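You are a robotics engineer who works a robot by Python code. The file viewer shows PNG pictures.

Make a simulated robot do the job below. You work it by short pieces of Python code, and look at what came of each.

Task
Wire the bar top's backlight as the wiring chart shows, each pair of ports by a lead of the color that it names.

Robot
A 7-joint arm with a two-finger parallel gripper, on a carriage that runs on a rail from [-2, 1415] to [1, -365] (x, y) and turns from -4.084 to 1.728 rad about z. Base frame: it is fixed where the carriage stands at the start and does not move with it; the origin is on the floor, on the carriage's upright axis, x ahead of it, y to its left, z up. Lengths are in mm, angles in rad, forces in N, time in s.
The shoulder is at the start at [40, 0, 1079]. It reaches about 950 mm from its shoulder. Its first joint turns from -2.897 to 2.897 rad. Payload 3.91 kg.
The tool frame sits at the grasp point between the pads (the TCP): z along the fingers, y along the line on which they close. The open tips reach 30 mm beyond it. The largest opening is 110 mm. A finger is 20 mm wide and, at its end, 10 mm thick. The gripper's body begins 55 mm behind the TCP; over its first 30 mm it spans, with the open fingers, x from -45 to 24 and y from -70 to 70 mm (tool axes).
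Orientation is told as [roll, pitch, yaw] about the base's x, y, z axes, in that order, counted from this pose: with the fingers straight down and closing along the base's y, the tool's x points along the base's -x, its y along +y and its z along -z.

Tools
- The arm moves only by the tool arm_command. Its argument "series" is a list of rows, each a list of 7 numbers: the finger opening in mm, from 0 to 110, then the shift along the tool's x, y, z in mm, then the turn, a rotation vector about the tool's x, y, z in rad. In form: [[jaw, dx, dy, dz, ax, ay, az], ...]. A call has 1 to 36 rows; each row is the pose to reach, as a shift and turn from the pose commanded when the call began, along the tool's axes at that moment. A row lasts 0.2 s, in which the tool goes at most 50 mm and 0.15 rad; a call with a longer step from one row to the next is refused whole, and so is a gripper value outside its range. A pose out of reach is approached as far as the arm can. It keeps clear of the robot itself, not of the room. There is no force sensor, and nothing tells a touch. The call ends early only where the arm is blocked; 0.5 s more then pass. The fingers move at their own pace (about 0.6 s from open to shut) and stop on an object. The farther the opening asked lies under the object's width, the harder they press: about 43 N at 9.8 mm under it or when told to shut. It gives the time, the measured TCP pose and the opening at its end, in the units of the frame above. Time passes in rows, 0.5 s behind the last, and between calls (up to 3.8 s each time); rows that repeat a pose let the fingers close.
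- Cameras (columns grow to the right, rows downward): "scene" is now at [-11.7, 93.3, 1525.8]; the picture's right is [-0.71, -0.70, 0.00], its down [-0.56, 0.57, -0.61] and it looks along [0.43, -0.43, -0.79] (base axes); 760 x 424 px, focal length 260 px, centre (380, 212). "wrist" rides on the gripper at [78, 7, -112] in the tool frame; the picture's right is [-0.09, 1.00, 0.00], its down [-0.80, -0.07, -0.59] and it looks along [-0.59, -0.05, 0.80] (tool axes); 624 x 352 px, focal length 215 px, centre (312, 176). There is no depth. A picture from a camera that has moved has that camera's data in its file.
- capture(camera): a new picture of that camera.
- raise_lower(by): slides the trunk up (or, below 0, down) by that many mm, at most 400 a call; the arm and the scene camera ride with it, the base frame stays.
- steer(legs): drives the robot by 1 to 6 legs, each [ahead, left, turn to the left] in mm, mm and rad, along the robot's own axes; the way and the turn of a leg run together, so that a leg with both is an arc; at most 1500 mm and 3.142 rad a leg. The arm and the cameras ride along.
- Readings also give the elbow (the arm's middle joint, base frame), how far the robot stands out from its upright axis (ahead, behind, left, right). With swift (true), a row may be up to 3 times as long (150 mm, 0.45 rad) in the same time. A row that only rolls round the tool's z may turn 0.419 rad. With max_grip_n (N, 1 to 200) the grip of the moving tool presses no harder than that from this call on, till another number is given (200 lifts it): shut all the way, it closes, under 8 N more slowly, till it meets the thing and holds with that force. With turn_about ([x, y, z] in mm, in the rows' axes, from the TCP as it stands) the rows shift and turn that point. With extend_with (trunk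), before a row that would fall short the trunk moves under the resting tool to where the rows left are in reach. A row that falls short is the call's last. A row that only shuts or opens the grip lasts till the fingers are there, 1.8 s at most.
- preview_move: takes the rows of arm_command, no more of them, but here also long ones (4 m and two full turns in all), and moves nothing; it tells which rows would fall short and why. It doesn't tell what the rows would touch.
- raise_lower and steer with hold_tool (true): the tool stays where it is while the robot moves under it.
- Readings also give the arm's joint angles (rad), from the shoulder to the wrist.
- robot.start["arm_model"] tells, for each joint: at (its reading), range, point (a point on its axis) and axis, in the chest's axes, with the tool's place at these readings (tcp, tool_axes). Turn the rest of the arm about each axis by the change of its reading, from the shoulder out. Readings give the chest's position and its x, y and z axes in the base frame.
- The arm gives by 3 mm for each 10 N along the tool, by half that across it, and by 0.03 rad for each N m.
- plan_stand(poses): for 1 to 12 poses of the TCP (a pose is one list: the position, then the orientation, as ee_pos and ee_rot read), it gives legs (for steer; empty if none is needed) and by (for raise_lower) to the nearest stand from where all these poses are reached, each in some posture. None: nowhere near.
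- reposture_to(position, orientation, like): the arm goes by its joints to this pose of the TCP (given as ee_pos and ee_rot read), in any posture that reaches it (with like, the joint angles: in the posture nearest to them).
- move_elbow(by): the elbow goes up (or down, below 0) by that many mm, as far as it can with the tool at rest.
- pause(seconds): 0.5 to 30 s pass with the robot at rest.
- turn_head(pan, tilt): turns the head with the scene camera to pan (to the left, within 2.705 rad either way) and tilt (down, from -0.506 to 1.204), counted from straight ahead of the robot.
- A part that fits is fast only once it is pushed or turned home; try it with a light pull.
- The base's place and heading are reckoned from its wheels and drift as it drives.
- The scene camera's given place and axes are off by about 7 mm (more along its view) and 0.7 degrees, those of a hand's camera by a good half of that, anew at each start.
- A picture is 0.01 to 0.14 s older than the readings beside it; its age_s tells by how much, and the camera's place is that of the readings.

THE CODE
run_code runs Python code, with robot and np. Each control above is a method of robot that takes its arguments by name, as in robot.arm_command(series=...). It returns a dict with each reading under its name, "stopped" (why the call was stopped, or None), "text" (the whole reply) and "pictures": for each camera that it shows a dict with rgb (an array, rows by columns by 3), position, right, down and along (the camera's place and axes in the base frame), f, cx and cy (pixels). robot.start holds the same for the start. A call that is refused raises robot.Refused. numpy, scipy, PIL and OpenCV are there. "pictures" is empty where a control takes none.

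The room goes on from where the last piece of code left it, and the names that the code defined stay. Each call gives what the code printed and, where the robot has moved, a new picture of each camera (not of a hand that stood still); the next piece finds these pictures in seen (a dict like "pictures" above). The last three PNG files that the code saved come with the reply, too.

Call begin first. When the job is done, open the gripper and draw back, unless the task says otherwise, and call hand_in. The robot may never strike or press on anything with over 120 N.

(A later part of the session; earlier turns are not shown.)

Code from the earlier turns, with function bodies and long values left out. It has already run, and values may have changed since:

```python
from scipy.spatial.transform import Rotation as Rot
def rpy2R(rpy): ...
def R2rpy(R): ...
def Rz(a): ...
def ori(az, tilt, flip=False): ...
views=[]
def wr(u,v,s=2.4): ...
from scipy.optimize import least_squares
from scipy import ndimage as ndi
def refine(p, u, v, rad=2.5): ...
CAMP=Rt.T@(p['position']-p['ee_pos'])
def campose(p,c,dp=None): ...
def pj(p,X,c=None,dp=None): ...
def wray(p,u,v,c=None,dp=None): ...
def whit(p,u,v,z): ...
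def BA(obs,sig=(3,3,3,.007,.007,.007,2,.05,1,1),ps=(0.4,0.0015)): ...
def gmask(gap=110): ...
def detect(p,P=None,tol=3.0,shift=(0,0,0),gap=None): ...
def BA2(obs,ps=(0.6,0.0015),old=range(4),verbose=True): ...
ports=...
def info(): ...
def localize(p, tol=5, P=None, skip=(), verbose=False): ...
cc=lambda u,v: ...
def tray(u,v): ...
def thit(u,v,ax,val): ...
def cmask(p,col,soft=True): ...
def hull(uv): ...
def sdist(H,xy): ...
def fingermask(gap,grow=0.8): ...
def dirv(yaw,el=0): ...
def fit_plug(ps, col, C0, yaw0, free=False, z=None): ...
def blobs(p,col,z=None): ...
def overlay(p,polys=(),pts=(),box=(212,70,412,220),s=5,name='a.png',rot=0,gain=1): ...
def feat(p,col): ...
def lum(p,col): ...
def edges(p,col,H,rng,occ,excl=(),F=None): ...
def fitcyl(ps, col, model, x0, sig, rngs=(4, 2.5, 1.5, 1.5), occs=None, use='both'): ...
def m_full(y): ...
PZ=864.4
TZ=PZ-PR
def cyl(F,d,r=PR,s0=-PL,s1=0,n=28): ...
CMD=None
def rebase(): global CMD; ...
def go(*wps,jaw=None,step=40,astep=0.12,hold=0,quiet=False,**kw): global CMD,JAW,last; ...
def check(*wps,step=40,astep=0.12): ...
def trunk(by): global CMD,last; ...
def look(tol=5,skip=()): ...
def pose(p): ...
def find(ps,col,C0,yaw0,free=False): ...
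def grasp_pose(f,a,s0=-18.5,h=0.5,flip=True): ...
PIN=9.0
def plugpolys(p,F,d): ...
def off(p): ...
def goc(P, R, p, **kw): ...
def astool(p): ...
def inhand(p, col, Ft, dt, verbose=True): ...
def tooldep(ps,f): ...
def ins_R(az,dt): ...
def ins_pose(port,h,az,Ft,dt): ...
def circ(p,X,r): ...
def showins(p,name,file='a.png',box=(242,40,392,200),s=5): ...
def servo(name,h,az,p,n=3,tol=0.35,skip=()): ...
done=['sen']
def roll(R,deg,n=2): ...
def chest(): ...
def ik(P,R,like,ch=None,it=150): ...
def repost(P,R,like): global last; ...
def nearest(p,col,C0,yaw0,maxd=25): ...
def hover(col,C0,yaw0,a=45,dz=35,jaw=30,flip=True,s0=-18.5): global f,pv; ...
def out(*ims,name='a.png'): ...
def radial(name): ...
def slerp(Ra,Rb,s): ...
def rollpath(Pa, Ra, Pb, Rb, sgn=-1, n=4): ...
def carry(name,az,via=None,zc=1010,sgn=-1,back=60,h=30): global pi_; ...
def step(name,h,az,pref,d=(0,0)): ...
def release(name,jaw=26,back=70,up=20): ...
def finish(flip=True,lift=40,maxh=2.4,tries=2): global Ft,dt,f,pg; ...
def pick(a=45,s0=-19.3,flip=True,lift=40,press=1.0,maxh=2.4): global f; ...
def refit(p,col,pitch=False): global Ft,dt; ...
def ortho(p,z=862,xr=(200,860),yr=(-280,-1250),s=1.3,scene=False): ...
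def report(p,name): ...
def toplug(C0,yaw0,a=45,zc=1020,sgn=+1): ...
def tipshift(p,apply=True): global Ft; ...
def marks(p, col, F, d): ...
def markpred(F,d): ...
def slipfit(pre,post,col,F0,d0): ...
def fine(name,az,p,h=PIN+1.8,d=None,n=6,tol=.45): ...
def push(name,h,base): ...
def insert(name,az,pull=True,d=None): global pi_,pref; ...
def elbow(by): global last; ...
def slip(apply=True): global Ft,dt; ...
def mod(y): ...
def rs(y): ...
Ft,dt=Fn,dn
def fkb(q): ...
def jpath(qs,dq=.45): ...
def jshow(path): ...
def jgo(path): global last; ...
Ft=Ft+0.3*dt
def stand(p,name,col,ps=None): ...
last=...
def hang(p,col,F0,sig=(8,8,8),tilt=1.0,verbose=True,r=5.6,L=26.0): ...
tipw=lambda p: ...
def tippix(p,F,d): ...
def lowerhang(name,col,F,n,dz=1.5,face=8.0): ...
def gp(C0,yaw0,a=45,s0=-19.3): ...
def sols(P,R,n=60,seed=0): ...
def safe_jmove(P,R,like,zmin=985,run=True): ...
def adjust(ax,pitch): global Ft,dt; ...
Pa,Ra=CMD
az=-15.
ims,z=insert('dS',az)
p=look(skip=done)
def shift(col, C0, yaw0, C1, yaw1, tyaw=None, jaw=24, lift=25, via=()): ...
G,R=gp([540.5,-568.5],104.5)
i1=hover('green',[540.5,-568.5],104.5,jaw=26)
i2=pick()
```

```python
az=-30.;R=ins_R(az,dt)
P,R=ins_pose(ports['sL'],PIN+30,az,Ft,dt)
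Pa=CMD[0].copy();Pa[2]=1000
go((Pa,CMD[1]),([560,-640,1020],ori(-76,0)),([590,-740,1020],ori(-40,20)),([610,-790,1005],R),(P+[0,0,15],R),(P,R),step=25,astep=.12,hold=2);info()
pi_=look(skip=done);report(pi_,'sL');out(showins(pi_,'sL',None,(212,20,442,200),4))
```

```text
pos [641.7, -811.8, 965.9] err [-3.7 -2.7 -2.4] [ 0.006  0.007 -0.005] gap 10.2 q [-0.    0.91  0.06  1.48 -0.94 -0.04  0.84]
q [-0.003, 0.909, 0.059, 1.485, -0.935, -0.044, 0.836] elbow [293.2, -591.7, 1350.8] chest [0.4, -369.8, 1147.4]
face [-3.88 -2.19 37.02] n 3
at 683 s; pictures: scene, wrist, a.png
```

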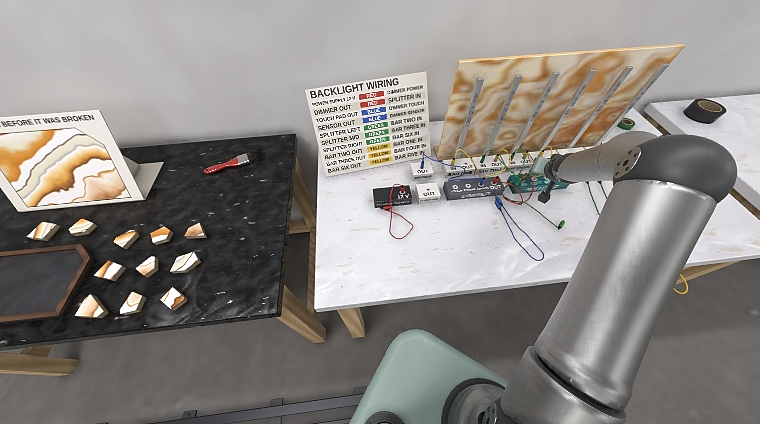

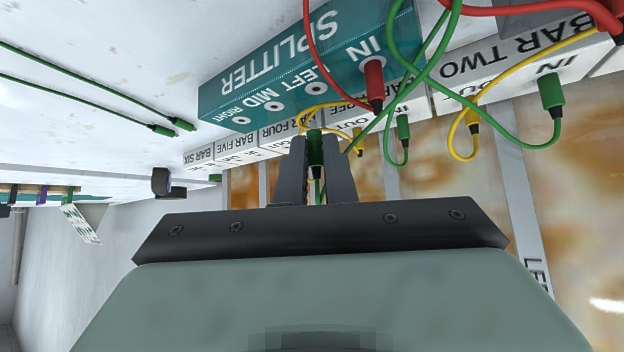

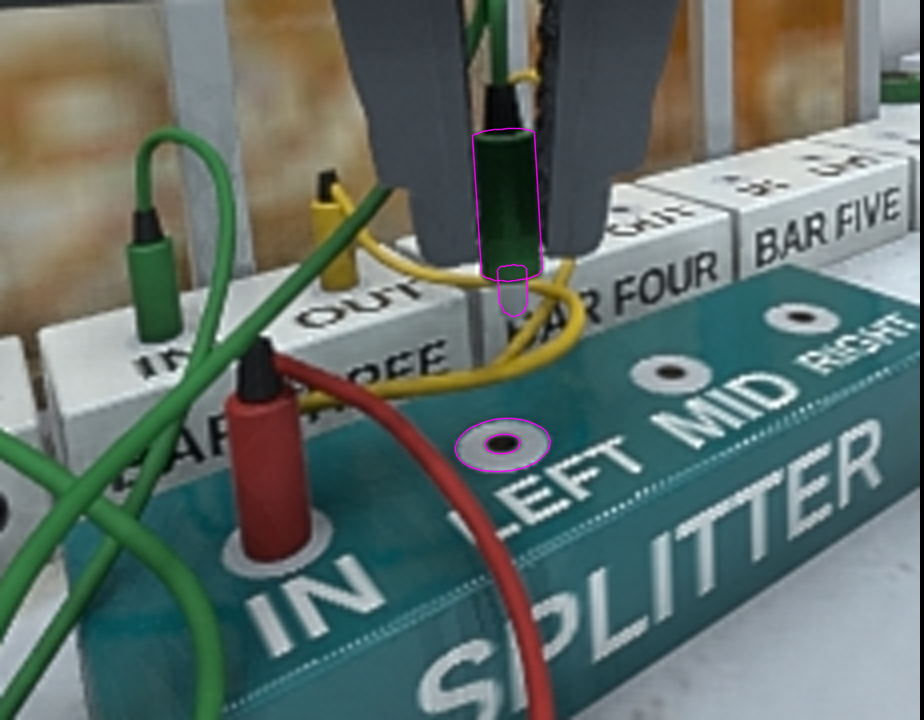

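```python
def sweepin(name,az,front=14,beyond=8,h=3.5):
    global pi_
    for dx,hh in [(-front,25),(-front,h),(beyond,h),(0,h+1)]:
        P,R=ins_pose(ports[name]+dirv(az)*dx,PIN+hh,az,Ft,dt);goc(P,R,pi_,step=8,quiet=True)
    pi_=look(skip=done);report(pi_,name);return showins(pi_,name,None,(272,85,357,185),4)
i0=sweepin('sL',az)
ims,z=insert('sL',az)
if z<0.6: ims.append(release('sL'))
out(i0,*ims,name='b.png')
```

```text
face [ 0.1   1.09 13.1 ] n 3
face [-0.02  0.91 16.31] n 3
fine face [ 0.63 -0.8  10.66] n 2
cmd h 5 face [ 1.2  -1.    6.78] n 2
cmd h 1 face [ 1.61 -1.37  4.43] n 2
cmd h -4 face [ 1.82 -1.54  0.83] n 2
cmd h -7 face [ 0.44 -0.27 -0.1 ] n 2
cmd h -8.5 face [ 1.23 -0.92 -0.44] n 2
cmd h 1.6 face [ 1.53 -1.01 -0.55] n 2
cmd h -7 face [ 0.46 -0.28 -0.17] n 2
rise under the pull -0.37
cmd h -1 face [ 1.06 -0.62 -0.29] n 2
pos [602.9, -784.8, 998.0] err [-3.3  0.3 -1.6] [ 0.006  0.001 -0.002] gap 25.4 q [-0.11  0.76 -0.11  1.7  -0.91 -0.17  0.88]
at 696 s; pictures: scene, wrist, b.png
```

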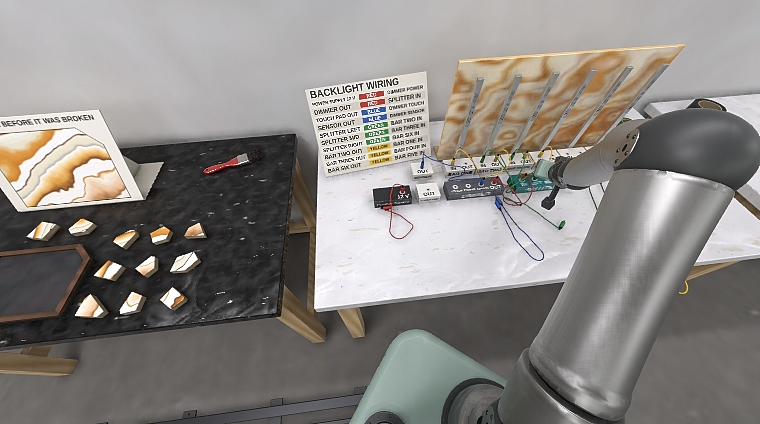

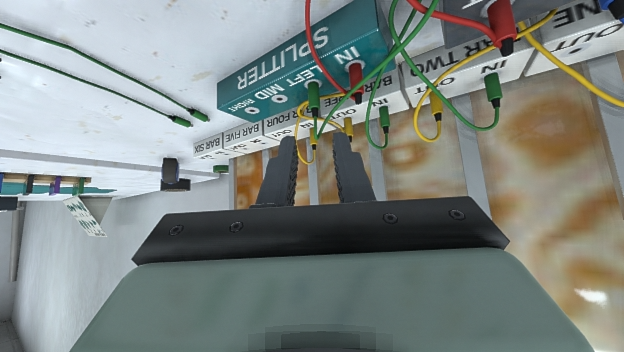

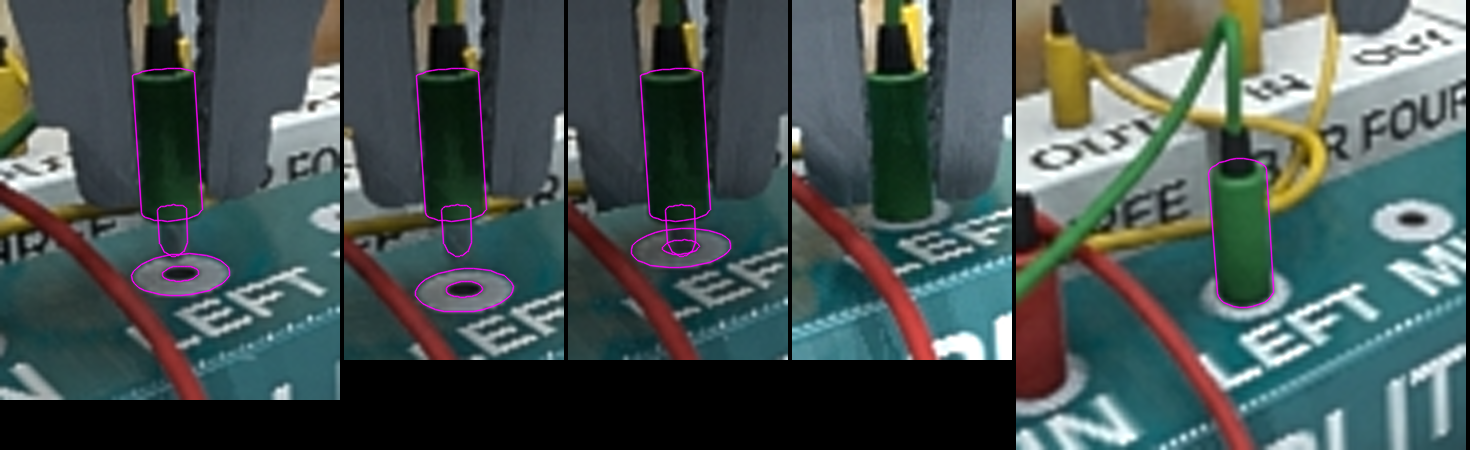

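```python
go((CMD[0]+[-30,15,20],CMD[1]),([530,-680,965],ori(0,0)),jaw=40,hold=1,step=25);info()
p=look(skip=done)
out(overlay(p,[],[],(212,0,412,210),4,None,180))
```

```text
pos [527.6, -680.9, 963.8] err [-2.4 -0.9 -1.2] [0.006 0.004 0.001] gap 40.4 q [ 0.43  0.97  0.87  1.58 -0.84  1.    0.04]
q [0.426, 0.97, 0.871, 1.585, -0.838, 1.004, 0.045] elbow [210.0, -670.2, 1342.1] chest [0.3, -368.7, 1148.3]
at 698 s; pictures: scene, wrist, a.png
```

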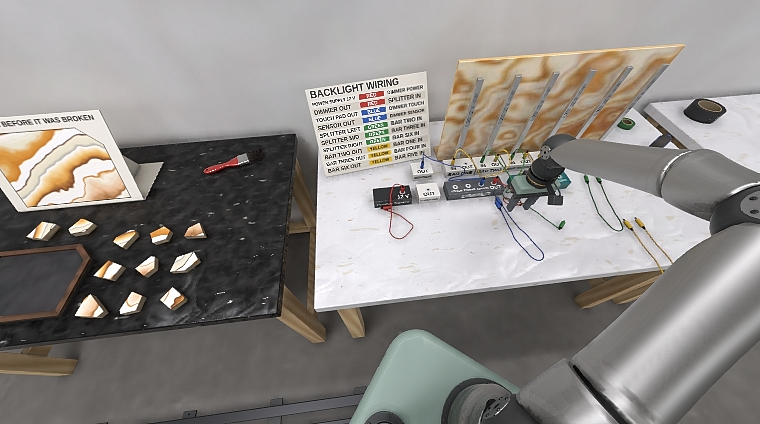

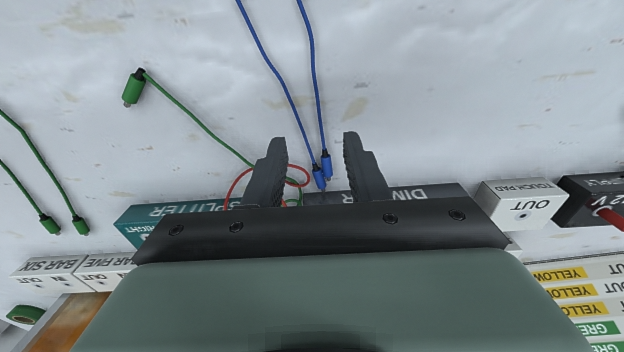

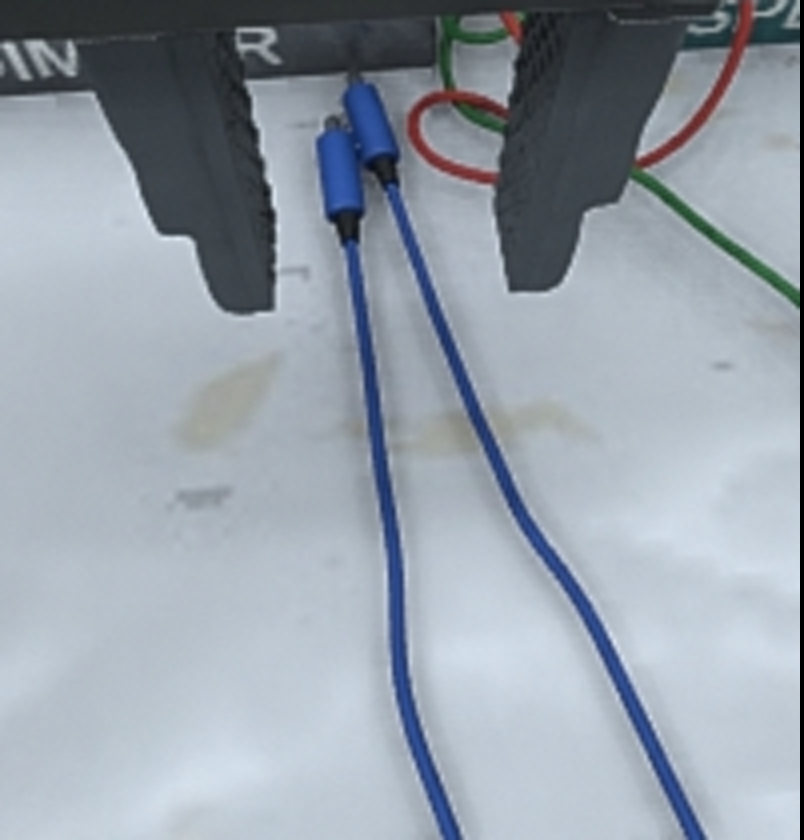

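```python
def pinch(A,yaw,z=None,jaw=14,grip=10):
    R=ori(yaw,0);T=np.r_[A[:2],(TZ+2.2 if z is None else z)+30]
    go((T+[0,0,25],R),jaw=jaw,hold=1,step=25,quiet=True);p=look(skip=done)
    goc(T,R,p,step=10,hold=1,quiet=True);go(CMD,jaw=0,hold=3,max_grip_n=grip,quiet=True);print('pinch gap',last['finger_gap'])
def unpinch(jaw=16,up=45):
    go(CMD,jaw=jaw,hold=1,max_grip_n=200,quiet=True);go((CMD[0]+[0,0,up],CMD[1]),step=20,quiet=True)
A=whit(p,317.8,100,860.5);B=whit(p,294.5,108.7,860.5);print(A,B)
pinch(A,3);go((CMD[0]+[-25,5,2],CMD[1]),(CMD[0]+[-45,85,1],CMD[1]),step=12,hold=1,quiet=True);unpinch()
go(([535,-680,950],CMD[1]),jaw=30,hold=1,quiet=True);p=look(skip=done);out(overlay(p,[],[pj(p,B)],(212,0,462,210),3,None,180))
```

```text
[ 518.1572062  -676.73546251  860.5       ] [ 524.83743195 -700.77161066  860.5       ]
pinch gap 3.0
at 708 s; pictures: scene, wrist, a.png
```

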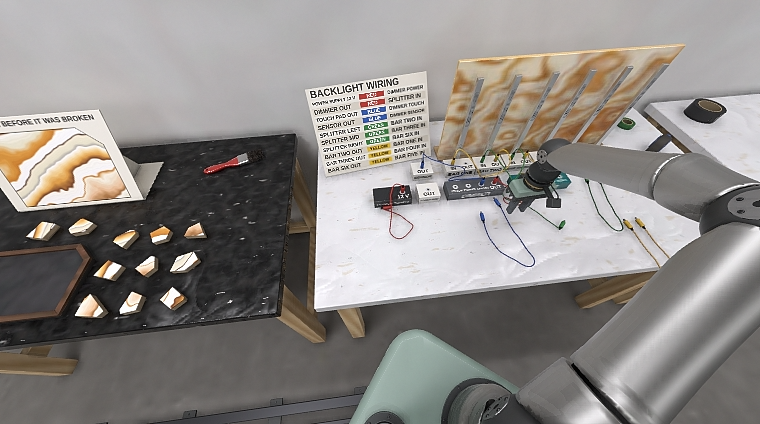

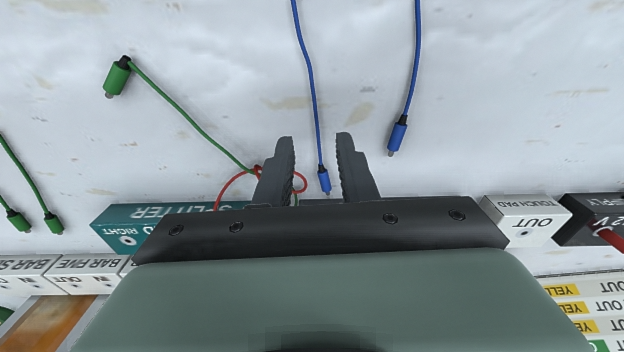

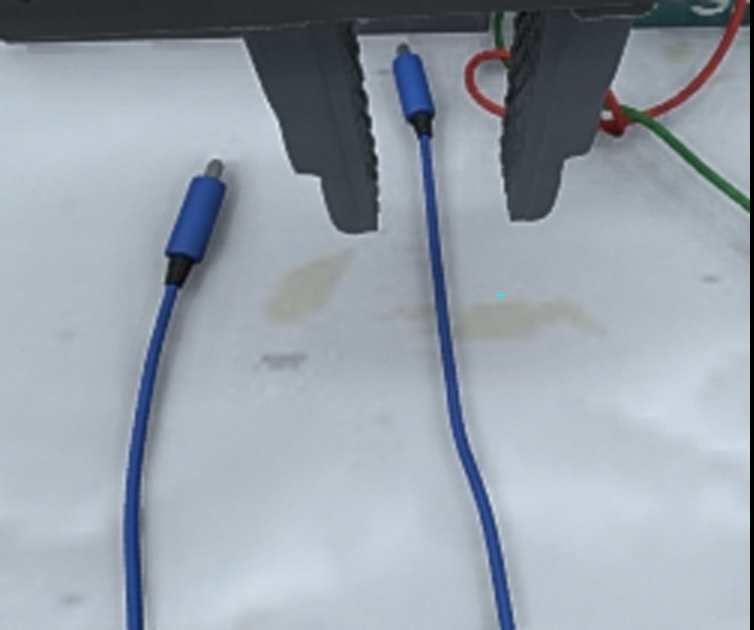

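```python
B=[b for b in blobs(p,'blue',PZ) if 22<b[2][1]<33];print(B)
bl=max([b for b in B if b[0][0]<630],key=lambda b:b[0][1]);br=min([b for b in B if b[0][0]<630],key=lambda b:b[0][1])
G,R=gp(bl[0],bl[1]);go((CMD[0]+[0,0,80],CMD[1]),jaw=26,quiet=True)
safe_jmove(G+[0,0,150],R,[0.4,0.7,0.9,2.1,0.7,-.5,2.0])
i1=hover('blue',bl[0],bl[1],jaw=26)
i2=pick();slip(False);az=-5.
out(i2,carry('tp',az,zc=990))
```

```text
[(array([ 552.3, -601.8]), -6.9, array([12., 28.]), (395, 136)), (array([ 606.9, -672.5]), 11.2, array([11., 29.]), (324, 181))]
to [ 0.61  0.64  0.95  2.2   0.62 -0.27  1.96] ik err 0.0 hand box [ 470. -670. 1014.] [ 532. -599. 1039.]
q [0.616, 0.644, 0.955, 2.199, 0.649, -0.271, 1.939] elbow [131.9, -618.3, 1438.6] chest [0.6, -369.6, 1147.7]
pos [531.7, -601.7, 925.3] err [-1.1 -2.3  1.5] [-0.003  0.003 -0.002] gap 26.2 q [ 0.6   1.01  0.91  2.18  0.42 -0.52  1.91]
plug blue [ 552.3 -601.8  864.4   -5.8    0. ] rms 0.14 n 81
plug blue [ 552.7 -601.4  864.4   -5.7    0. ] rms 0.15 n 97
corner over contact height -0.4
plug blue [ 552.7 -601.6  864.4   -5.8    0. ] rms 0.17 n 100
Ft [ 6.11  0.94 40.22] dt [0.704 0.003 0.71 ]
pos [533.0, -598.0, 929.2] err [-0.   0.1  3.1] [0.003 0.003 0.004] gap 10.4 q [ 0.6   1.    0.91  2.18  0.43 -0.49  1.89]
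bias [-0.54 -0.03  0.54] moved px [-1.9  -2.18 -2.57] axial, pitch, depth [ 1.95 -1.43 -0.17] res [ 0.1 -0.7  0.3  0.7 -0.3 -0.3]
tip clearance 4.5
pos [576.2, -447.0, 993.3] err [-1.3 -0.8  3.3] [-0.001 -0.001  0.002] gap 10.4 q [-0.52  0.54  0.04  2.2   0.02 -0.38  0.22]
pos [643.1, -437.8, 969.8] err [ 1.8 -0.2  1.9] [ 0.    -0.005  0.003] gap 10.4 q [-0.63  0.68 -0.04  1.99 -0.01 -0.32  0.04]
q [-0.628, 0.684, -0.042, 1.99, -0.014, -0.318, 0.045] elbow [302.6, -403.3, 1418.4] chest [0.4, -369.4, 1147.7]
face [ 0.01 -0.92 40.86] n 2
at 736 s; pictures: scene, wrist, a.png
```

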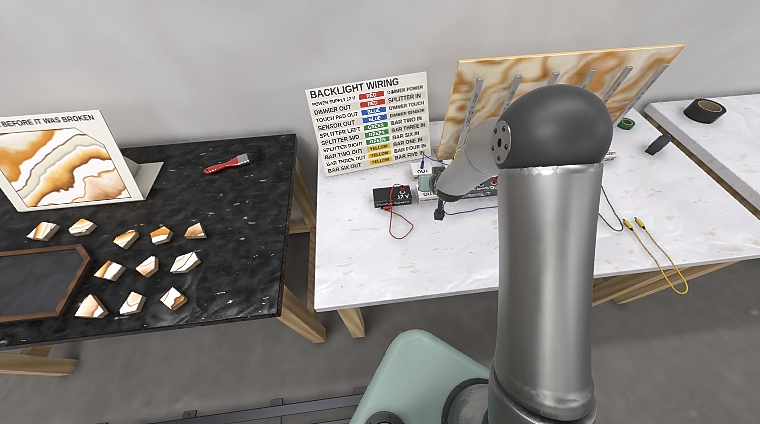

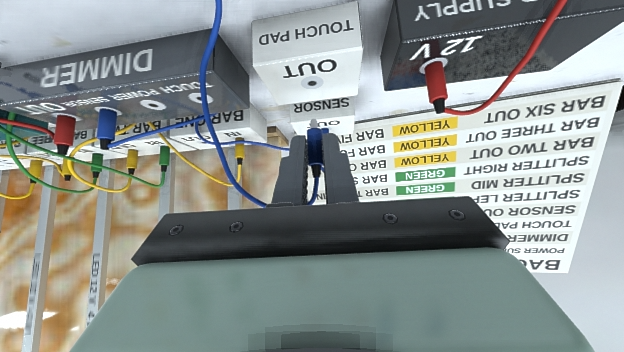

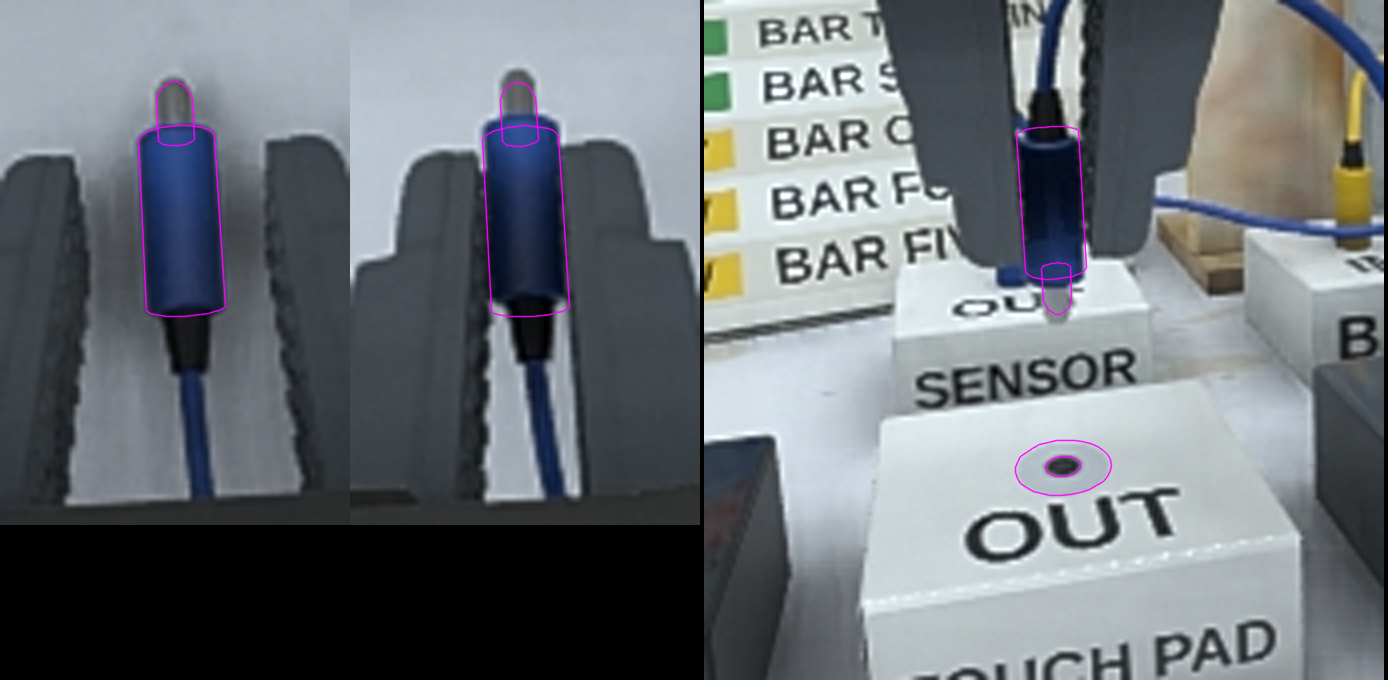

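```python
adjust(1.9,-.5)
ims,z=insert('tp',az)
if z<0.8: ims.append(release('tp'))
out(*ims,name='b.png')
Pa,Ra=CMD
go((Pa+[-15,0,20],Ra),*rollpath(Pa+[-15,0,20],Ra,[570,-600,1030],ori(0,35,True),+1),astep=.14,step=30,hold=1,jaw=80);info()
p=look(skip=done)
for col in ['blue','red']: print(col,[(b[0].tolist(),b[1]) for b in blobs(p,col,PZ) if 22<b[2][1]<33])
out(overlay(p,[],[],(112,0,452,210),3,None))
```

```text
face [ 0.08  0.57 16.55] n 3
fine face [-1.53  1.81 11.98] n 2
fine face [ 0.45  0.4  11.03] n 2
fine face [ 0.87  0.27 10.93] n 2
fine face [-0.04  0.11 11.39] n 2
fine face [ 0.6   0.22 10.54] n 1
fine face [ 0.61 -0.38 10.65] n 1
cmd h 5 face [-0.25  0.6  10.29] n 1
cmd h 1 face [-0.29  0.45 10.36] n 0
cmd h 13.0 face [ 0.28 -0.39 13.94] n 2
Traceback (most recent call last):
  File "code106", line 3, in <module>
    ims,z=insert('tp',az)
          ~~~~~~^^^^^^^^^
  File "code51", line 23, in insert
    ims.append(showins(p,name,None,box,4));out(*ims);pi_,z=push(name,PIN+4,base);raise RuntimeError('pin does not go in')
                                                                                 ^^^^^^^^^^^^^^^^^^^^^^^^^^^^^^^^^^^^^^^^
RuntimeError: pin does not go in
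at 742 s; pictures: scene, wrist, a.png
```

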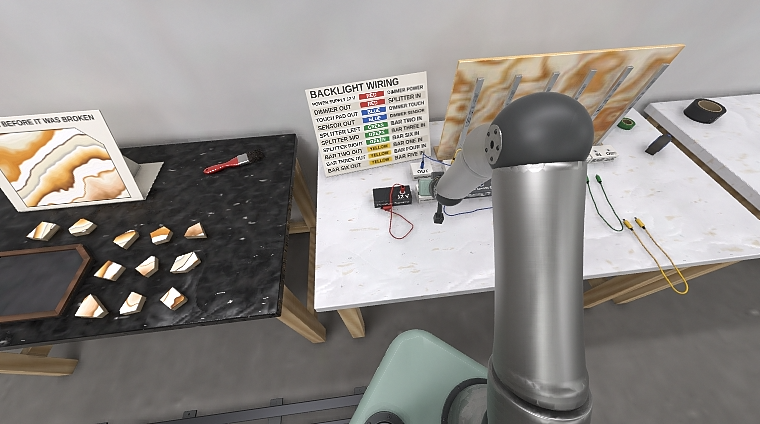

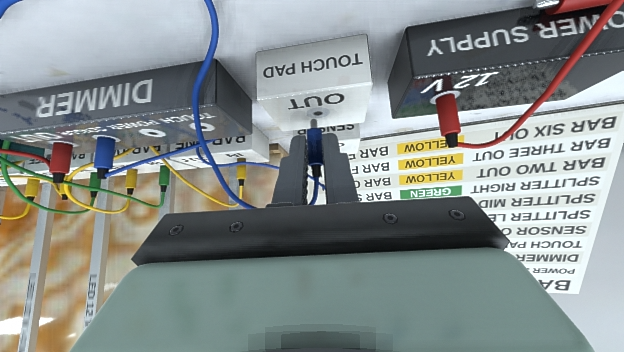

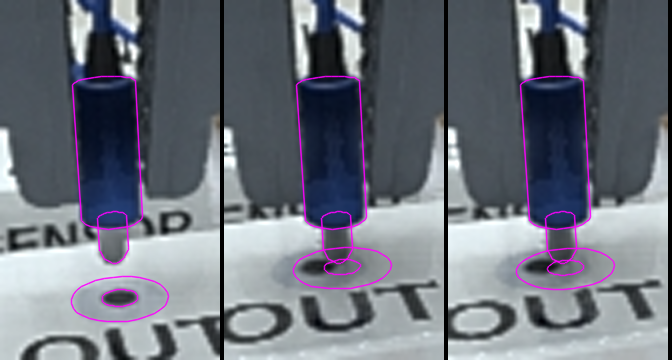

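```python
def localize(p,tol=5,P=None,skip=(),verbose=False,maxmm=2.6):
    P={n:X for n,X in (ports if P is None else P).items() if n not in skip}
    if 'ee0' not in p:
        p['ee0']=p['ee_pos'].copy();p['rot0']=p['ee_rot'].copy()
    p['ee_rot']=p['rot0'].copy();Rt=rpy2R(p['rot0']);p['ee_pos']=(p['ee0']+p['position']-Rt@CAMP)/2
    d=detect(p,P,tol);rgb=p['rgb'].astype(float);ch=(rgb.max(2)-rgb.min(2))/(rgb.max(2)+20)
    a=np.linspace(0,2*np.pi,20,endpoint=False)
    for n in list(d):
        o,r=wray(p,*d[n]);sh=d[n]-pj(p,P[n]);q=pj(p,P[n]+np.c_[6*np.cos(a),6*np.sin(a),0*a])+sh
        sat=ndi.map_coordinates(ch,[q[:,1]-.5,q[:,0]-.5],order=1).max()
        if np.linalg.norm(np.cross(P[n]-o,r))>maxmm or sat>.42: del d[n]
    p['det']=d;p['nloc']=0
    while d:
        X=np.array([P[n] for n in d]);uv=np.array(list(d.values()))
        f=lambda D: np.r_[((pj(p,X,None,D)-uv)/0.1).ravel(),D/np.array([.7]*3+[.0015]*3)]
        s=least_squares(f,np.zeros(6),x_scale='jac',loss='soft_l1',f_scale=1.5);D=s.x
        e=np.linalg.norm(pj(p,X,None,D)-uv,axis=1)
        if e.max()<.45 and np.linalg.norm(D[:3])<maxmm+.4:
            if verbose: print('loc',D.round(4),dict(zip(d,e.round(2).tolist())))
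            p['ee_pos']=p['ee_pos']+D[:3];p['ee_rot']=R2rpy(Rot.from_rotvec(D[3:]).as_matrix()@Rt);p['nloc']=len(d);break
        del d[list(d)[int(e.argmax())]]
    return p['nloc']
for v in views[-4:]: localize(v,skip=done+['tp'],verbose=True);report(v,'tp')
pi_=look(skip=done)
done.append('dT')
ims,z=insert('tp',az)
if z<0.8: ims.append(release('tp'))
done.remove('dT')
out(*ims,name='b.png')
```

```text
loc [-0.5291 -0.1857 -0.7817  0.0004  0.0002 -0.0003] {'dP': 0.01}
face [ 3.32 -4.36  8.75] n 1
loc [ 0.069   0.4045 -0.9759  0.0005  0.0001  0.0001] {'dP': 0.01}
face [ 3.5  -4.53  8.02] n 1
loc [-0.5797 -0.3195 -0.5102  0.0002  0.0001 -0.0004] {'dP': 0.01}
face [ 3.29 -4.41  8.21] n 1
loc [-0.2781 -0.0237 -0.5835  0.0003  0.0001 -0.0002] {'dP': 0.01}
face [ 2.63 -3.62 12.36] n 1
face [ 0.82 -0.57 16.18] n 2
fine face [ 0.6   0.08 10.89] n 1
cmd h 5 face [-0.04  0.58  6.19] n 1
cmd h 1 face [0.48 0.02 4.38] n 1
cmd h -4 face [ 0.53 -0.17 -0.65] n 1
cmd h -7 face [ 0.92  0.08 -0.69] n 1
cmd h -8.5 face [ 0.94  0.08 -0.71] n 1
cmd h 1.3 face [ 0.74  0.13 -0.62] n 1
cmd h -7 face [ 0.48  0.18 -0.62] n 1
rise under the pull 0.0
cmd h -1 face [ 0.43  0.23 -0.62] n 1
pos [593.2, -432.4, 999.5] err [-0.5 -0.2  2.3] [ 0.002 -0.     0.004] gap 25.4 q [-0.63  0.54 -0.04  2.15 -0.   -0.32  0.03]
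at 751 s; pictures: scene, wrist, b.png
```

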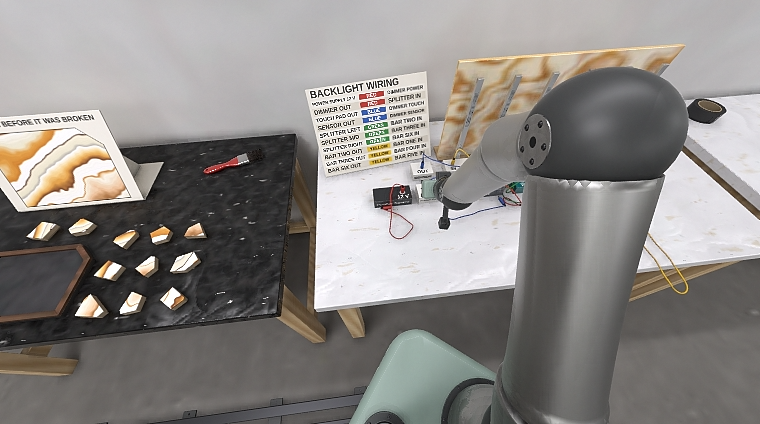

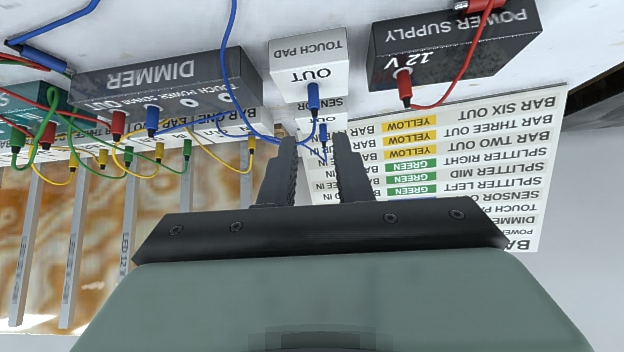

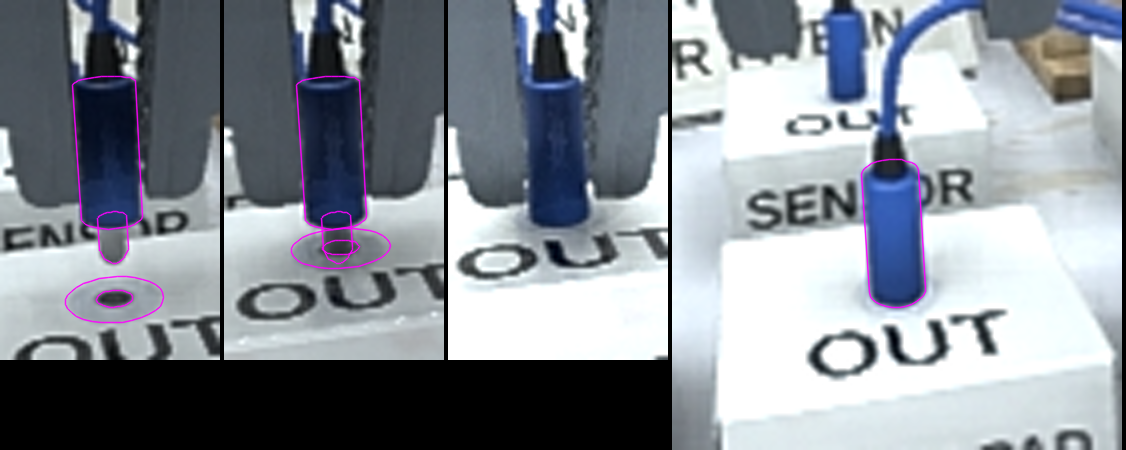

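```python
Pa,Ra=CMD
go((Pa+[-15,0,20],Ra),*rollpath(Pa+[-15,0,20],Ra,[575,-630,1020],ori(0,35,True),+1),astep=.14,step=30,hold=1,jaw=80);info()
p=look(skip=done)
for col in ['blue','red']: print(col,[(b[0].tolist(),b[1]) for b in blobs(p,col,PZ) if 22<b[2][1]<33])
out(overlay(p,[],[],(112,0,452,210),3,None))
```

```text
pos [575.6, -613.7, 1022.1] err [ 0.3 -0.2  2.3] [ 0.    -0.003  0.003] gap 79.9 q [0.08 0.57 0.33 1.95 0.9  0.14 1.51]
pos [575.1, -630.2, 1023.2] err [ 0.1 -0.2  3.2] [-0.002  0.002  0.003] gap 79.9 q [0.01 0.57 0.21 1.91 0.94 0.22 1.73]
q [0.012, 0.567, 0.209, 1.913, 0.941, 0.223, 1.73] elbow [223.5, -534.7, 1449.7] chest [-0.2, -369.4, 1147.1]
blue [([696.1, -610.2], 71.8), ([679.8, -406.7], 67.9)]
red [([681.7, -798.9], -58.9), ([629.0, -287.8], -80.8)]
at 757 s; pictures: scene, wrist, a.png
```

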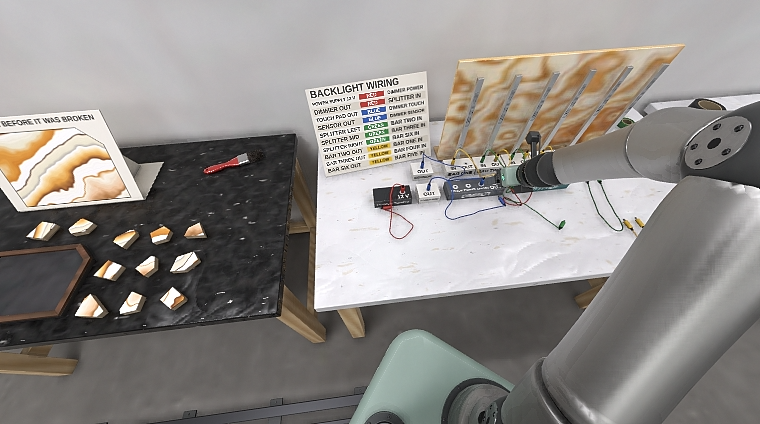

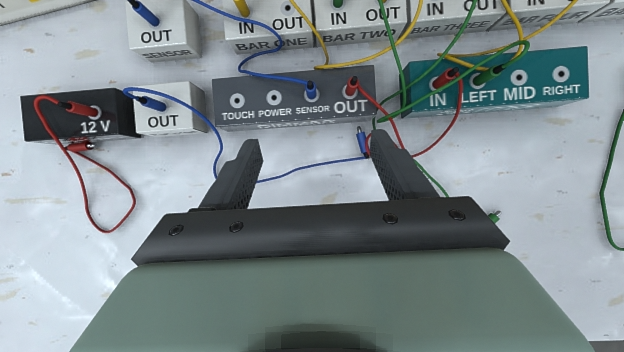

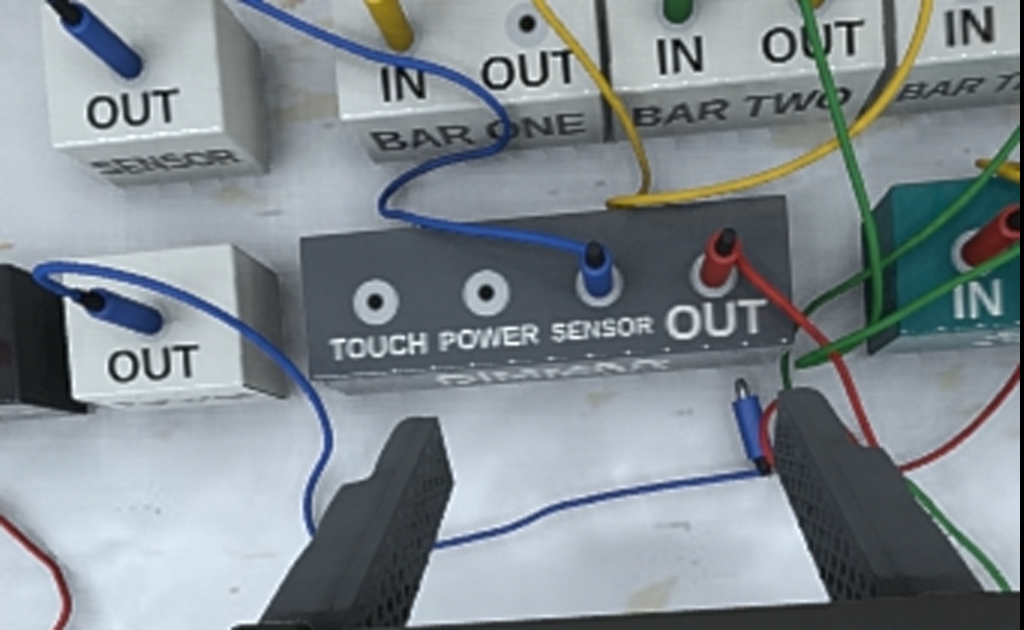

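```python
A=whit(p,112+630/3,487/3,860.5);A2=whit(p,112+700/3,478/3,860.5);yw=np.degrees(np.arctan2(*(A2-A)[[1,0]]));print(A,yw)
Pa,Ra=CMD;go(*rollpath(Pa,Ra,[A[0],A[1],990],ori(yw,0),0),step=30,jaw=14,quiet=True);info()
pinch(A,yw);go((CMD[0]+[-10,30,2],CMD[1]),(CMD[0]+[-90,45,1],Rz(60)@CMD[1]),step=12,hold=1,quiet=True);unpinch(up=70)
p=look(skip=done);B=[b for b in blobs(p,'blue',PZ) if 22<b[2][1]<33];print(B);out(overlay(p,[],[],(192,0,432,210),3,None,180))
```

```text
[ 584.73553234 -634.80852199  860.5       ] -86.32069343801653
q [-0.255, 0.784, -0.012, 1.456, 0.012, 0.897, 1.084] elbow [301.9, -511.2, 1390.7] chest [-0.3, -369.3, 1147.6]
pinch gap 2.7
[]
at 770 s; pictures: scene, wrist, a.png
```

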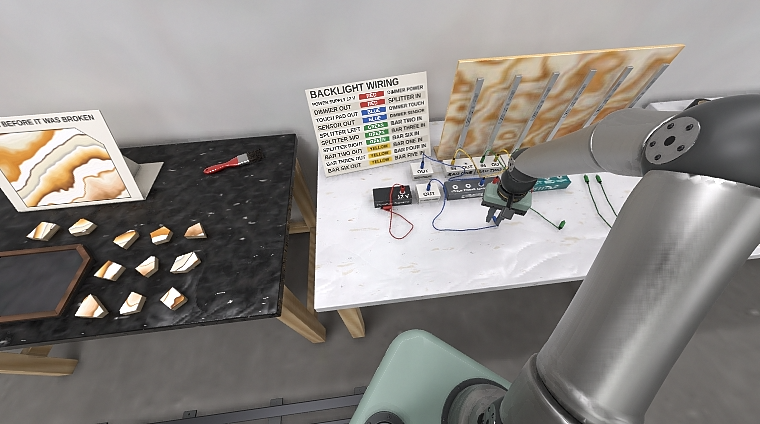

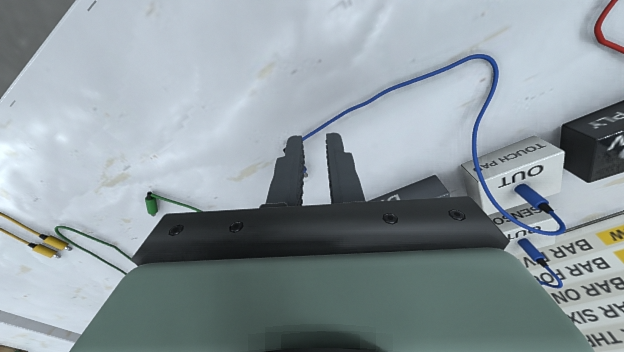

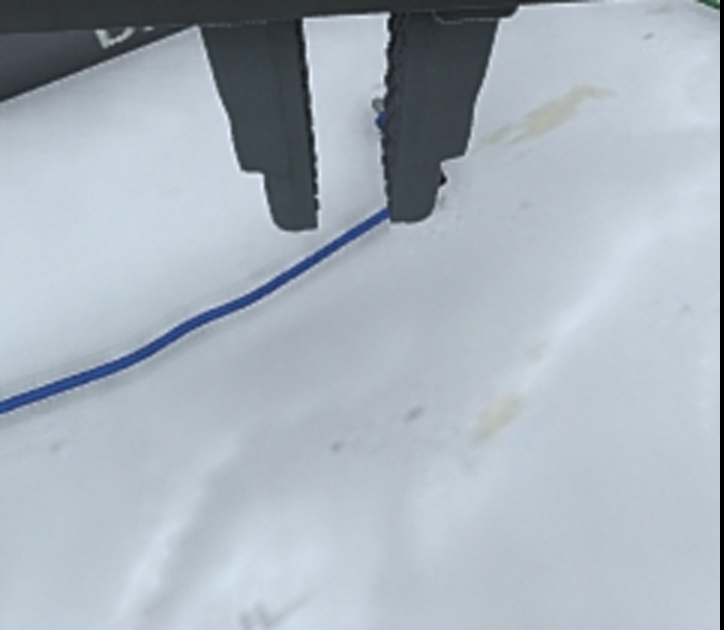

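```python
T=whit(p,432-377/3,210-100/3,PZ);Rr=whit(p,432-443/3,210-180/3,PZ);C=(T+Rr)/2;yw=np.degrees(np.arctan2(*(T-Rr)[[1,0]]));print(C,yw)
G,R=gp(C,yw);go((CMD[0]+[0,0,90],CMD[1]),jaw=26,quiet=True)
safe_jmove(G+[0,0,150],R,[0.4,0.7,0.6,2.1,0.9,.1,1.6])
i1=hover('blue',C,yw,jaw=26)
i2=pick();slip(False);az=-10.
out(i2,carry('dT',az,zc=990))
```

```text
[ 534.84340601 -642.00925231  864.4       ] 2.038833721862726
to [ 0.79  0.72  0.99  2.13  0.77 -0.06  1.55] ik err 0.0 hand box [ 500. -643. 1023.] [ 533. -572. 1043.]
q [0.798, 0.717, 1.007, 2.135, 0.859, -0.066, 1.459] elbow [96.7, -655.2, 1420.0] chest [-0.2, -369.4, 1147.1]
pos [516.7, -643.2, 926.7] err [ 1.5 -0.5  2.9] [-0.001 -0.003  0.   ] gap 25.9 q [ 0.79  1.11  1.    2.11  0.57 -0.32  1.46]
plug blue [ 534.5 -640.6  864.4    1.     0. ] rms 0.13 n 81
plug blue [ 535.2 -639.5  864.4    1.1    0. ] rms 0.17 n 97
corner over contact height -0.3
plug blue [ 535.7 -640.2  864.4    1.1    0. ] rms 0.14 n 102
Ft [ 6.43  0.1  40.38] dt [ 0.709 -0.004  0.705]
pos [515.4, -639.6, 929.4] err [1.7 1.6 2.5] [ 0.001  0.    -0.004] gap 10.6 q [ 0.8   1.11  1.01  2.13  0.58 -0.35  1.47]
bias [-0.87 -0.02  0.7 ] moved px [-0.07 -0.55 -0.4 ] axial, pitch, depth [ 0.3  -1.38  0.13] res [-0.1  0.6 -0.2  0.1 -0.3  0.3]
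tip clearance 4.8
pos [581.9, -525.7, 991.9] err [2.  0.2 1.9] [-0.001  0.008 -0.003] gap 9.9 q [-0.26  0.57  0.16  2.14  0.02 -0.34 -0.01]
pos [641.9, -531.2, 967.8] err [ 0.1  0.1 -0.3] [-0.001  0.003  0.001] gap 9.9 q [-0.34  0.71  0.1   1.94  0.   -0.29 -0.1 ]
q [-0.344, 0.709, 0.103, 1.939, 0.005, -0.286, -0.099] elbow [297.1, -477.9, 1414.1] chest [-0.2, -369.2, 1147.4]
face [-0.11  0.05 39.53] n 2
at 789 s; pictures: scene, wrist, a.png
```

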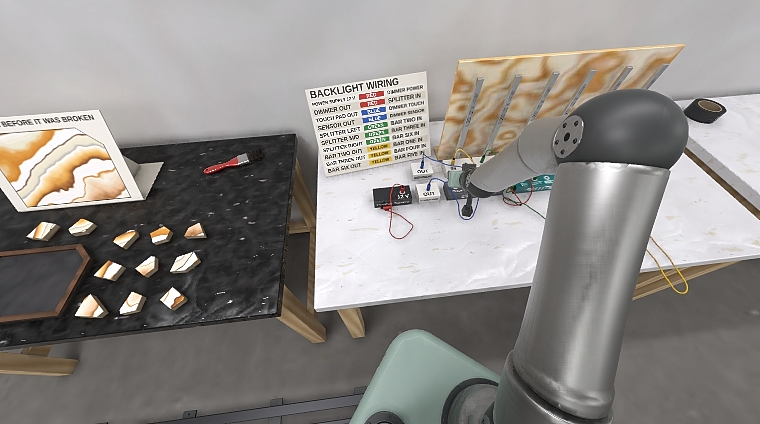

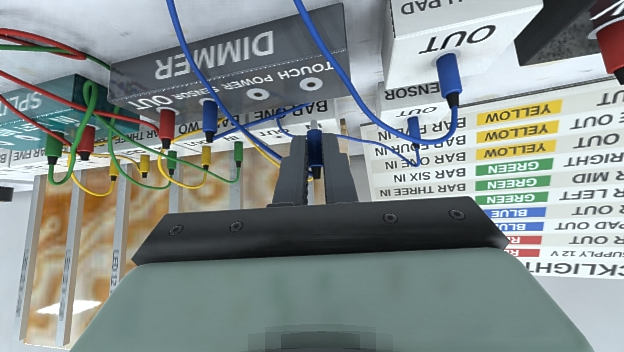

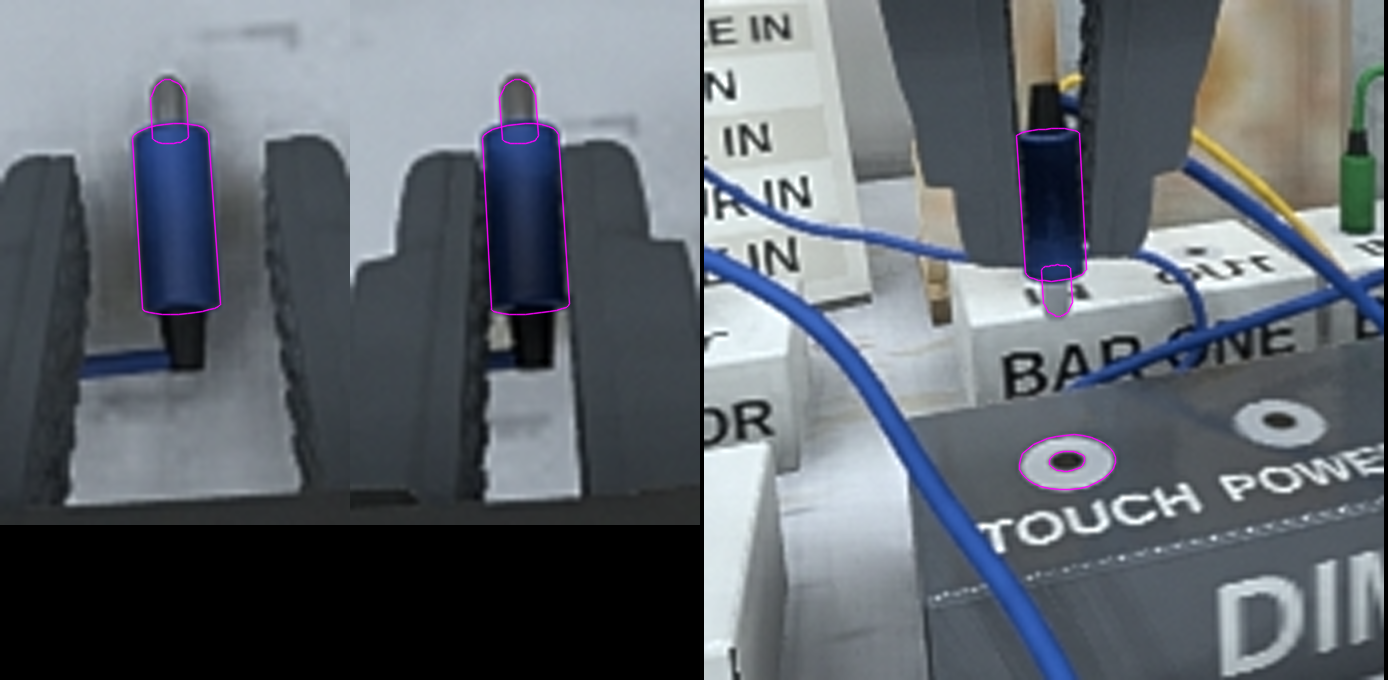

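```python
adjust(.3,0)
ims,z=insert('dT',az)
if z<0.8: ims.append(release('dT'))
out(*ims,name='b.png')
go((CMD[0]+[-25,0,25],CMD[1]),([560,-400,1030],ori(0,0)),jaw=100,hold=1,step=25);info()
p=look(skip=done)
for col in ['red']: print(col,[(b[0].tolist(),b[1]) for b in blobs(p,col,PZ) if 22<b[2][1]<33])
out(overlay(p,[],[],(112,0,492,210),3,None,180))
```

```text
face [ 0.4   0.38 16.51] n 2
fine face [ 1.46 -1.11 10.94] n 1
fine face [ 0.68  0.12 10.68] n 1
fine face [ 0.77 -0.93 10.71] n 1
fine face [ 0.8  -0.76 10.61] n 1
cmd h 5 face [0.91 0.49 6.36] n 1
cmd h 1 face [0.66 0.48 4.43] n 1
cmd h -4 face [ 1.81 -0.08  0.21] n 1
cmd h -7 face [ 1.22  0.11 -0.85] n 1
cmd h -8.5 face [ 1.03 -0.21 -0.9 ] n 1
cmd h 1.1 face [ 0.52  0.07 -0.6 ] n 1
cmd h -7 face [ 0.49  0.08 -0.64] n 1
rise under the pull 0.04
cmd h -1 face [ 0.86 -0.21 -0.75] n 1
pos [593.6, -522.1, 998.1] err [0.8 0.8 1.4] [0.    0.002 0.005] gap 25.7 q [-0.31  0.57  0.12  2.11 -0.01 -0.32 -0.09]
pos [559.7, -398.7, 1030.2] err [-0.3  1.3  0.2] [-0.002  0.    -0.001] gap 100.3 q [-0.67  0.56 -0.02  1.74  0.01  0.83 -0.02]
q [-0.668, 0.562, -0.021, 1.744, 0.012, 0.834, -0.017] elbow [271.7, -392.0, 1448.5] chest [1.1, -369.1, 1146.1]
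red [([699.1, -340.3], 18.3)]
at 802 s; pictures: scene, wrist, b.png, a.png
```

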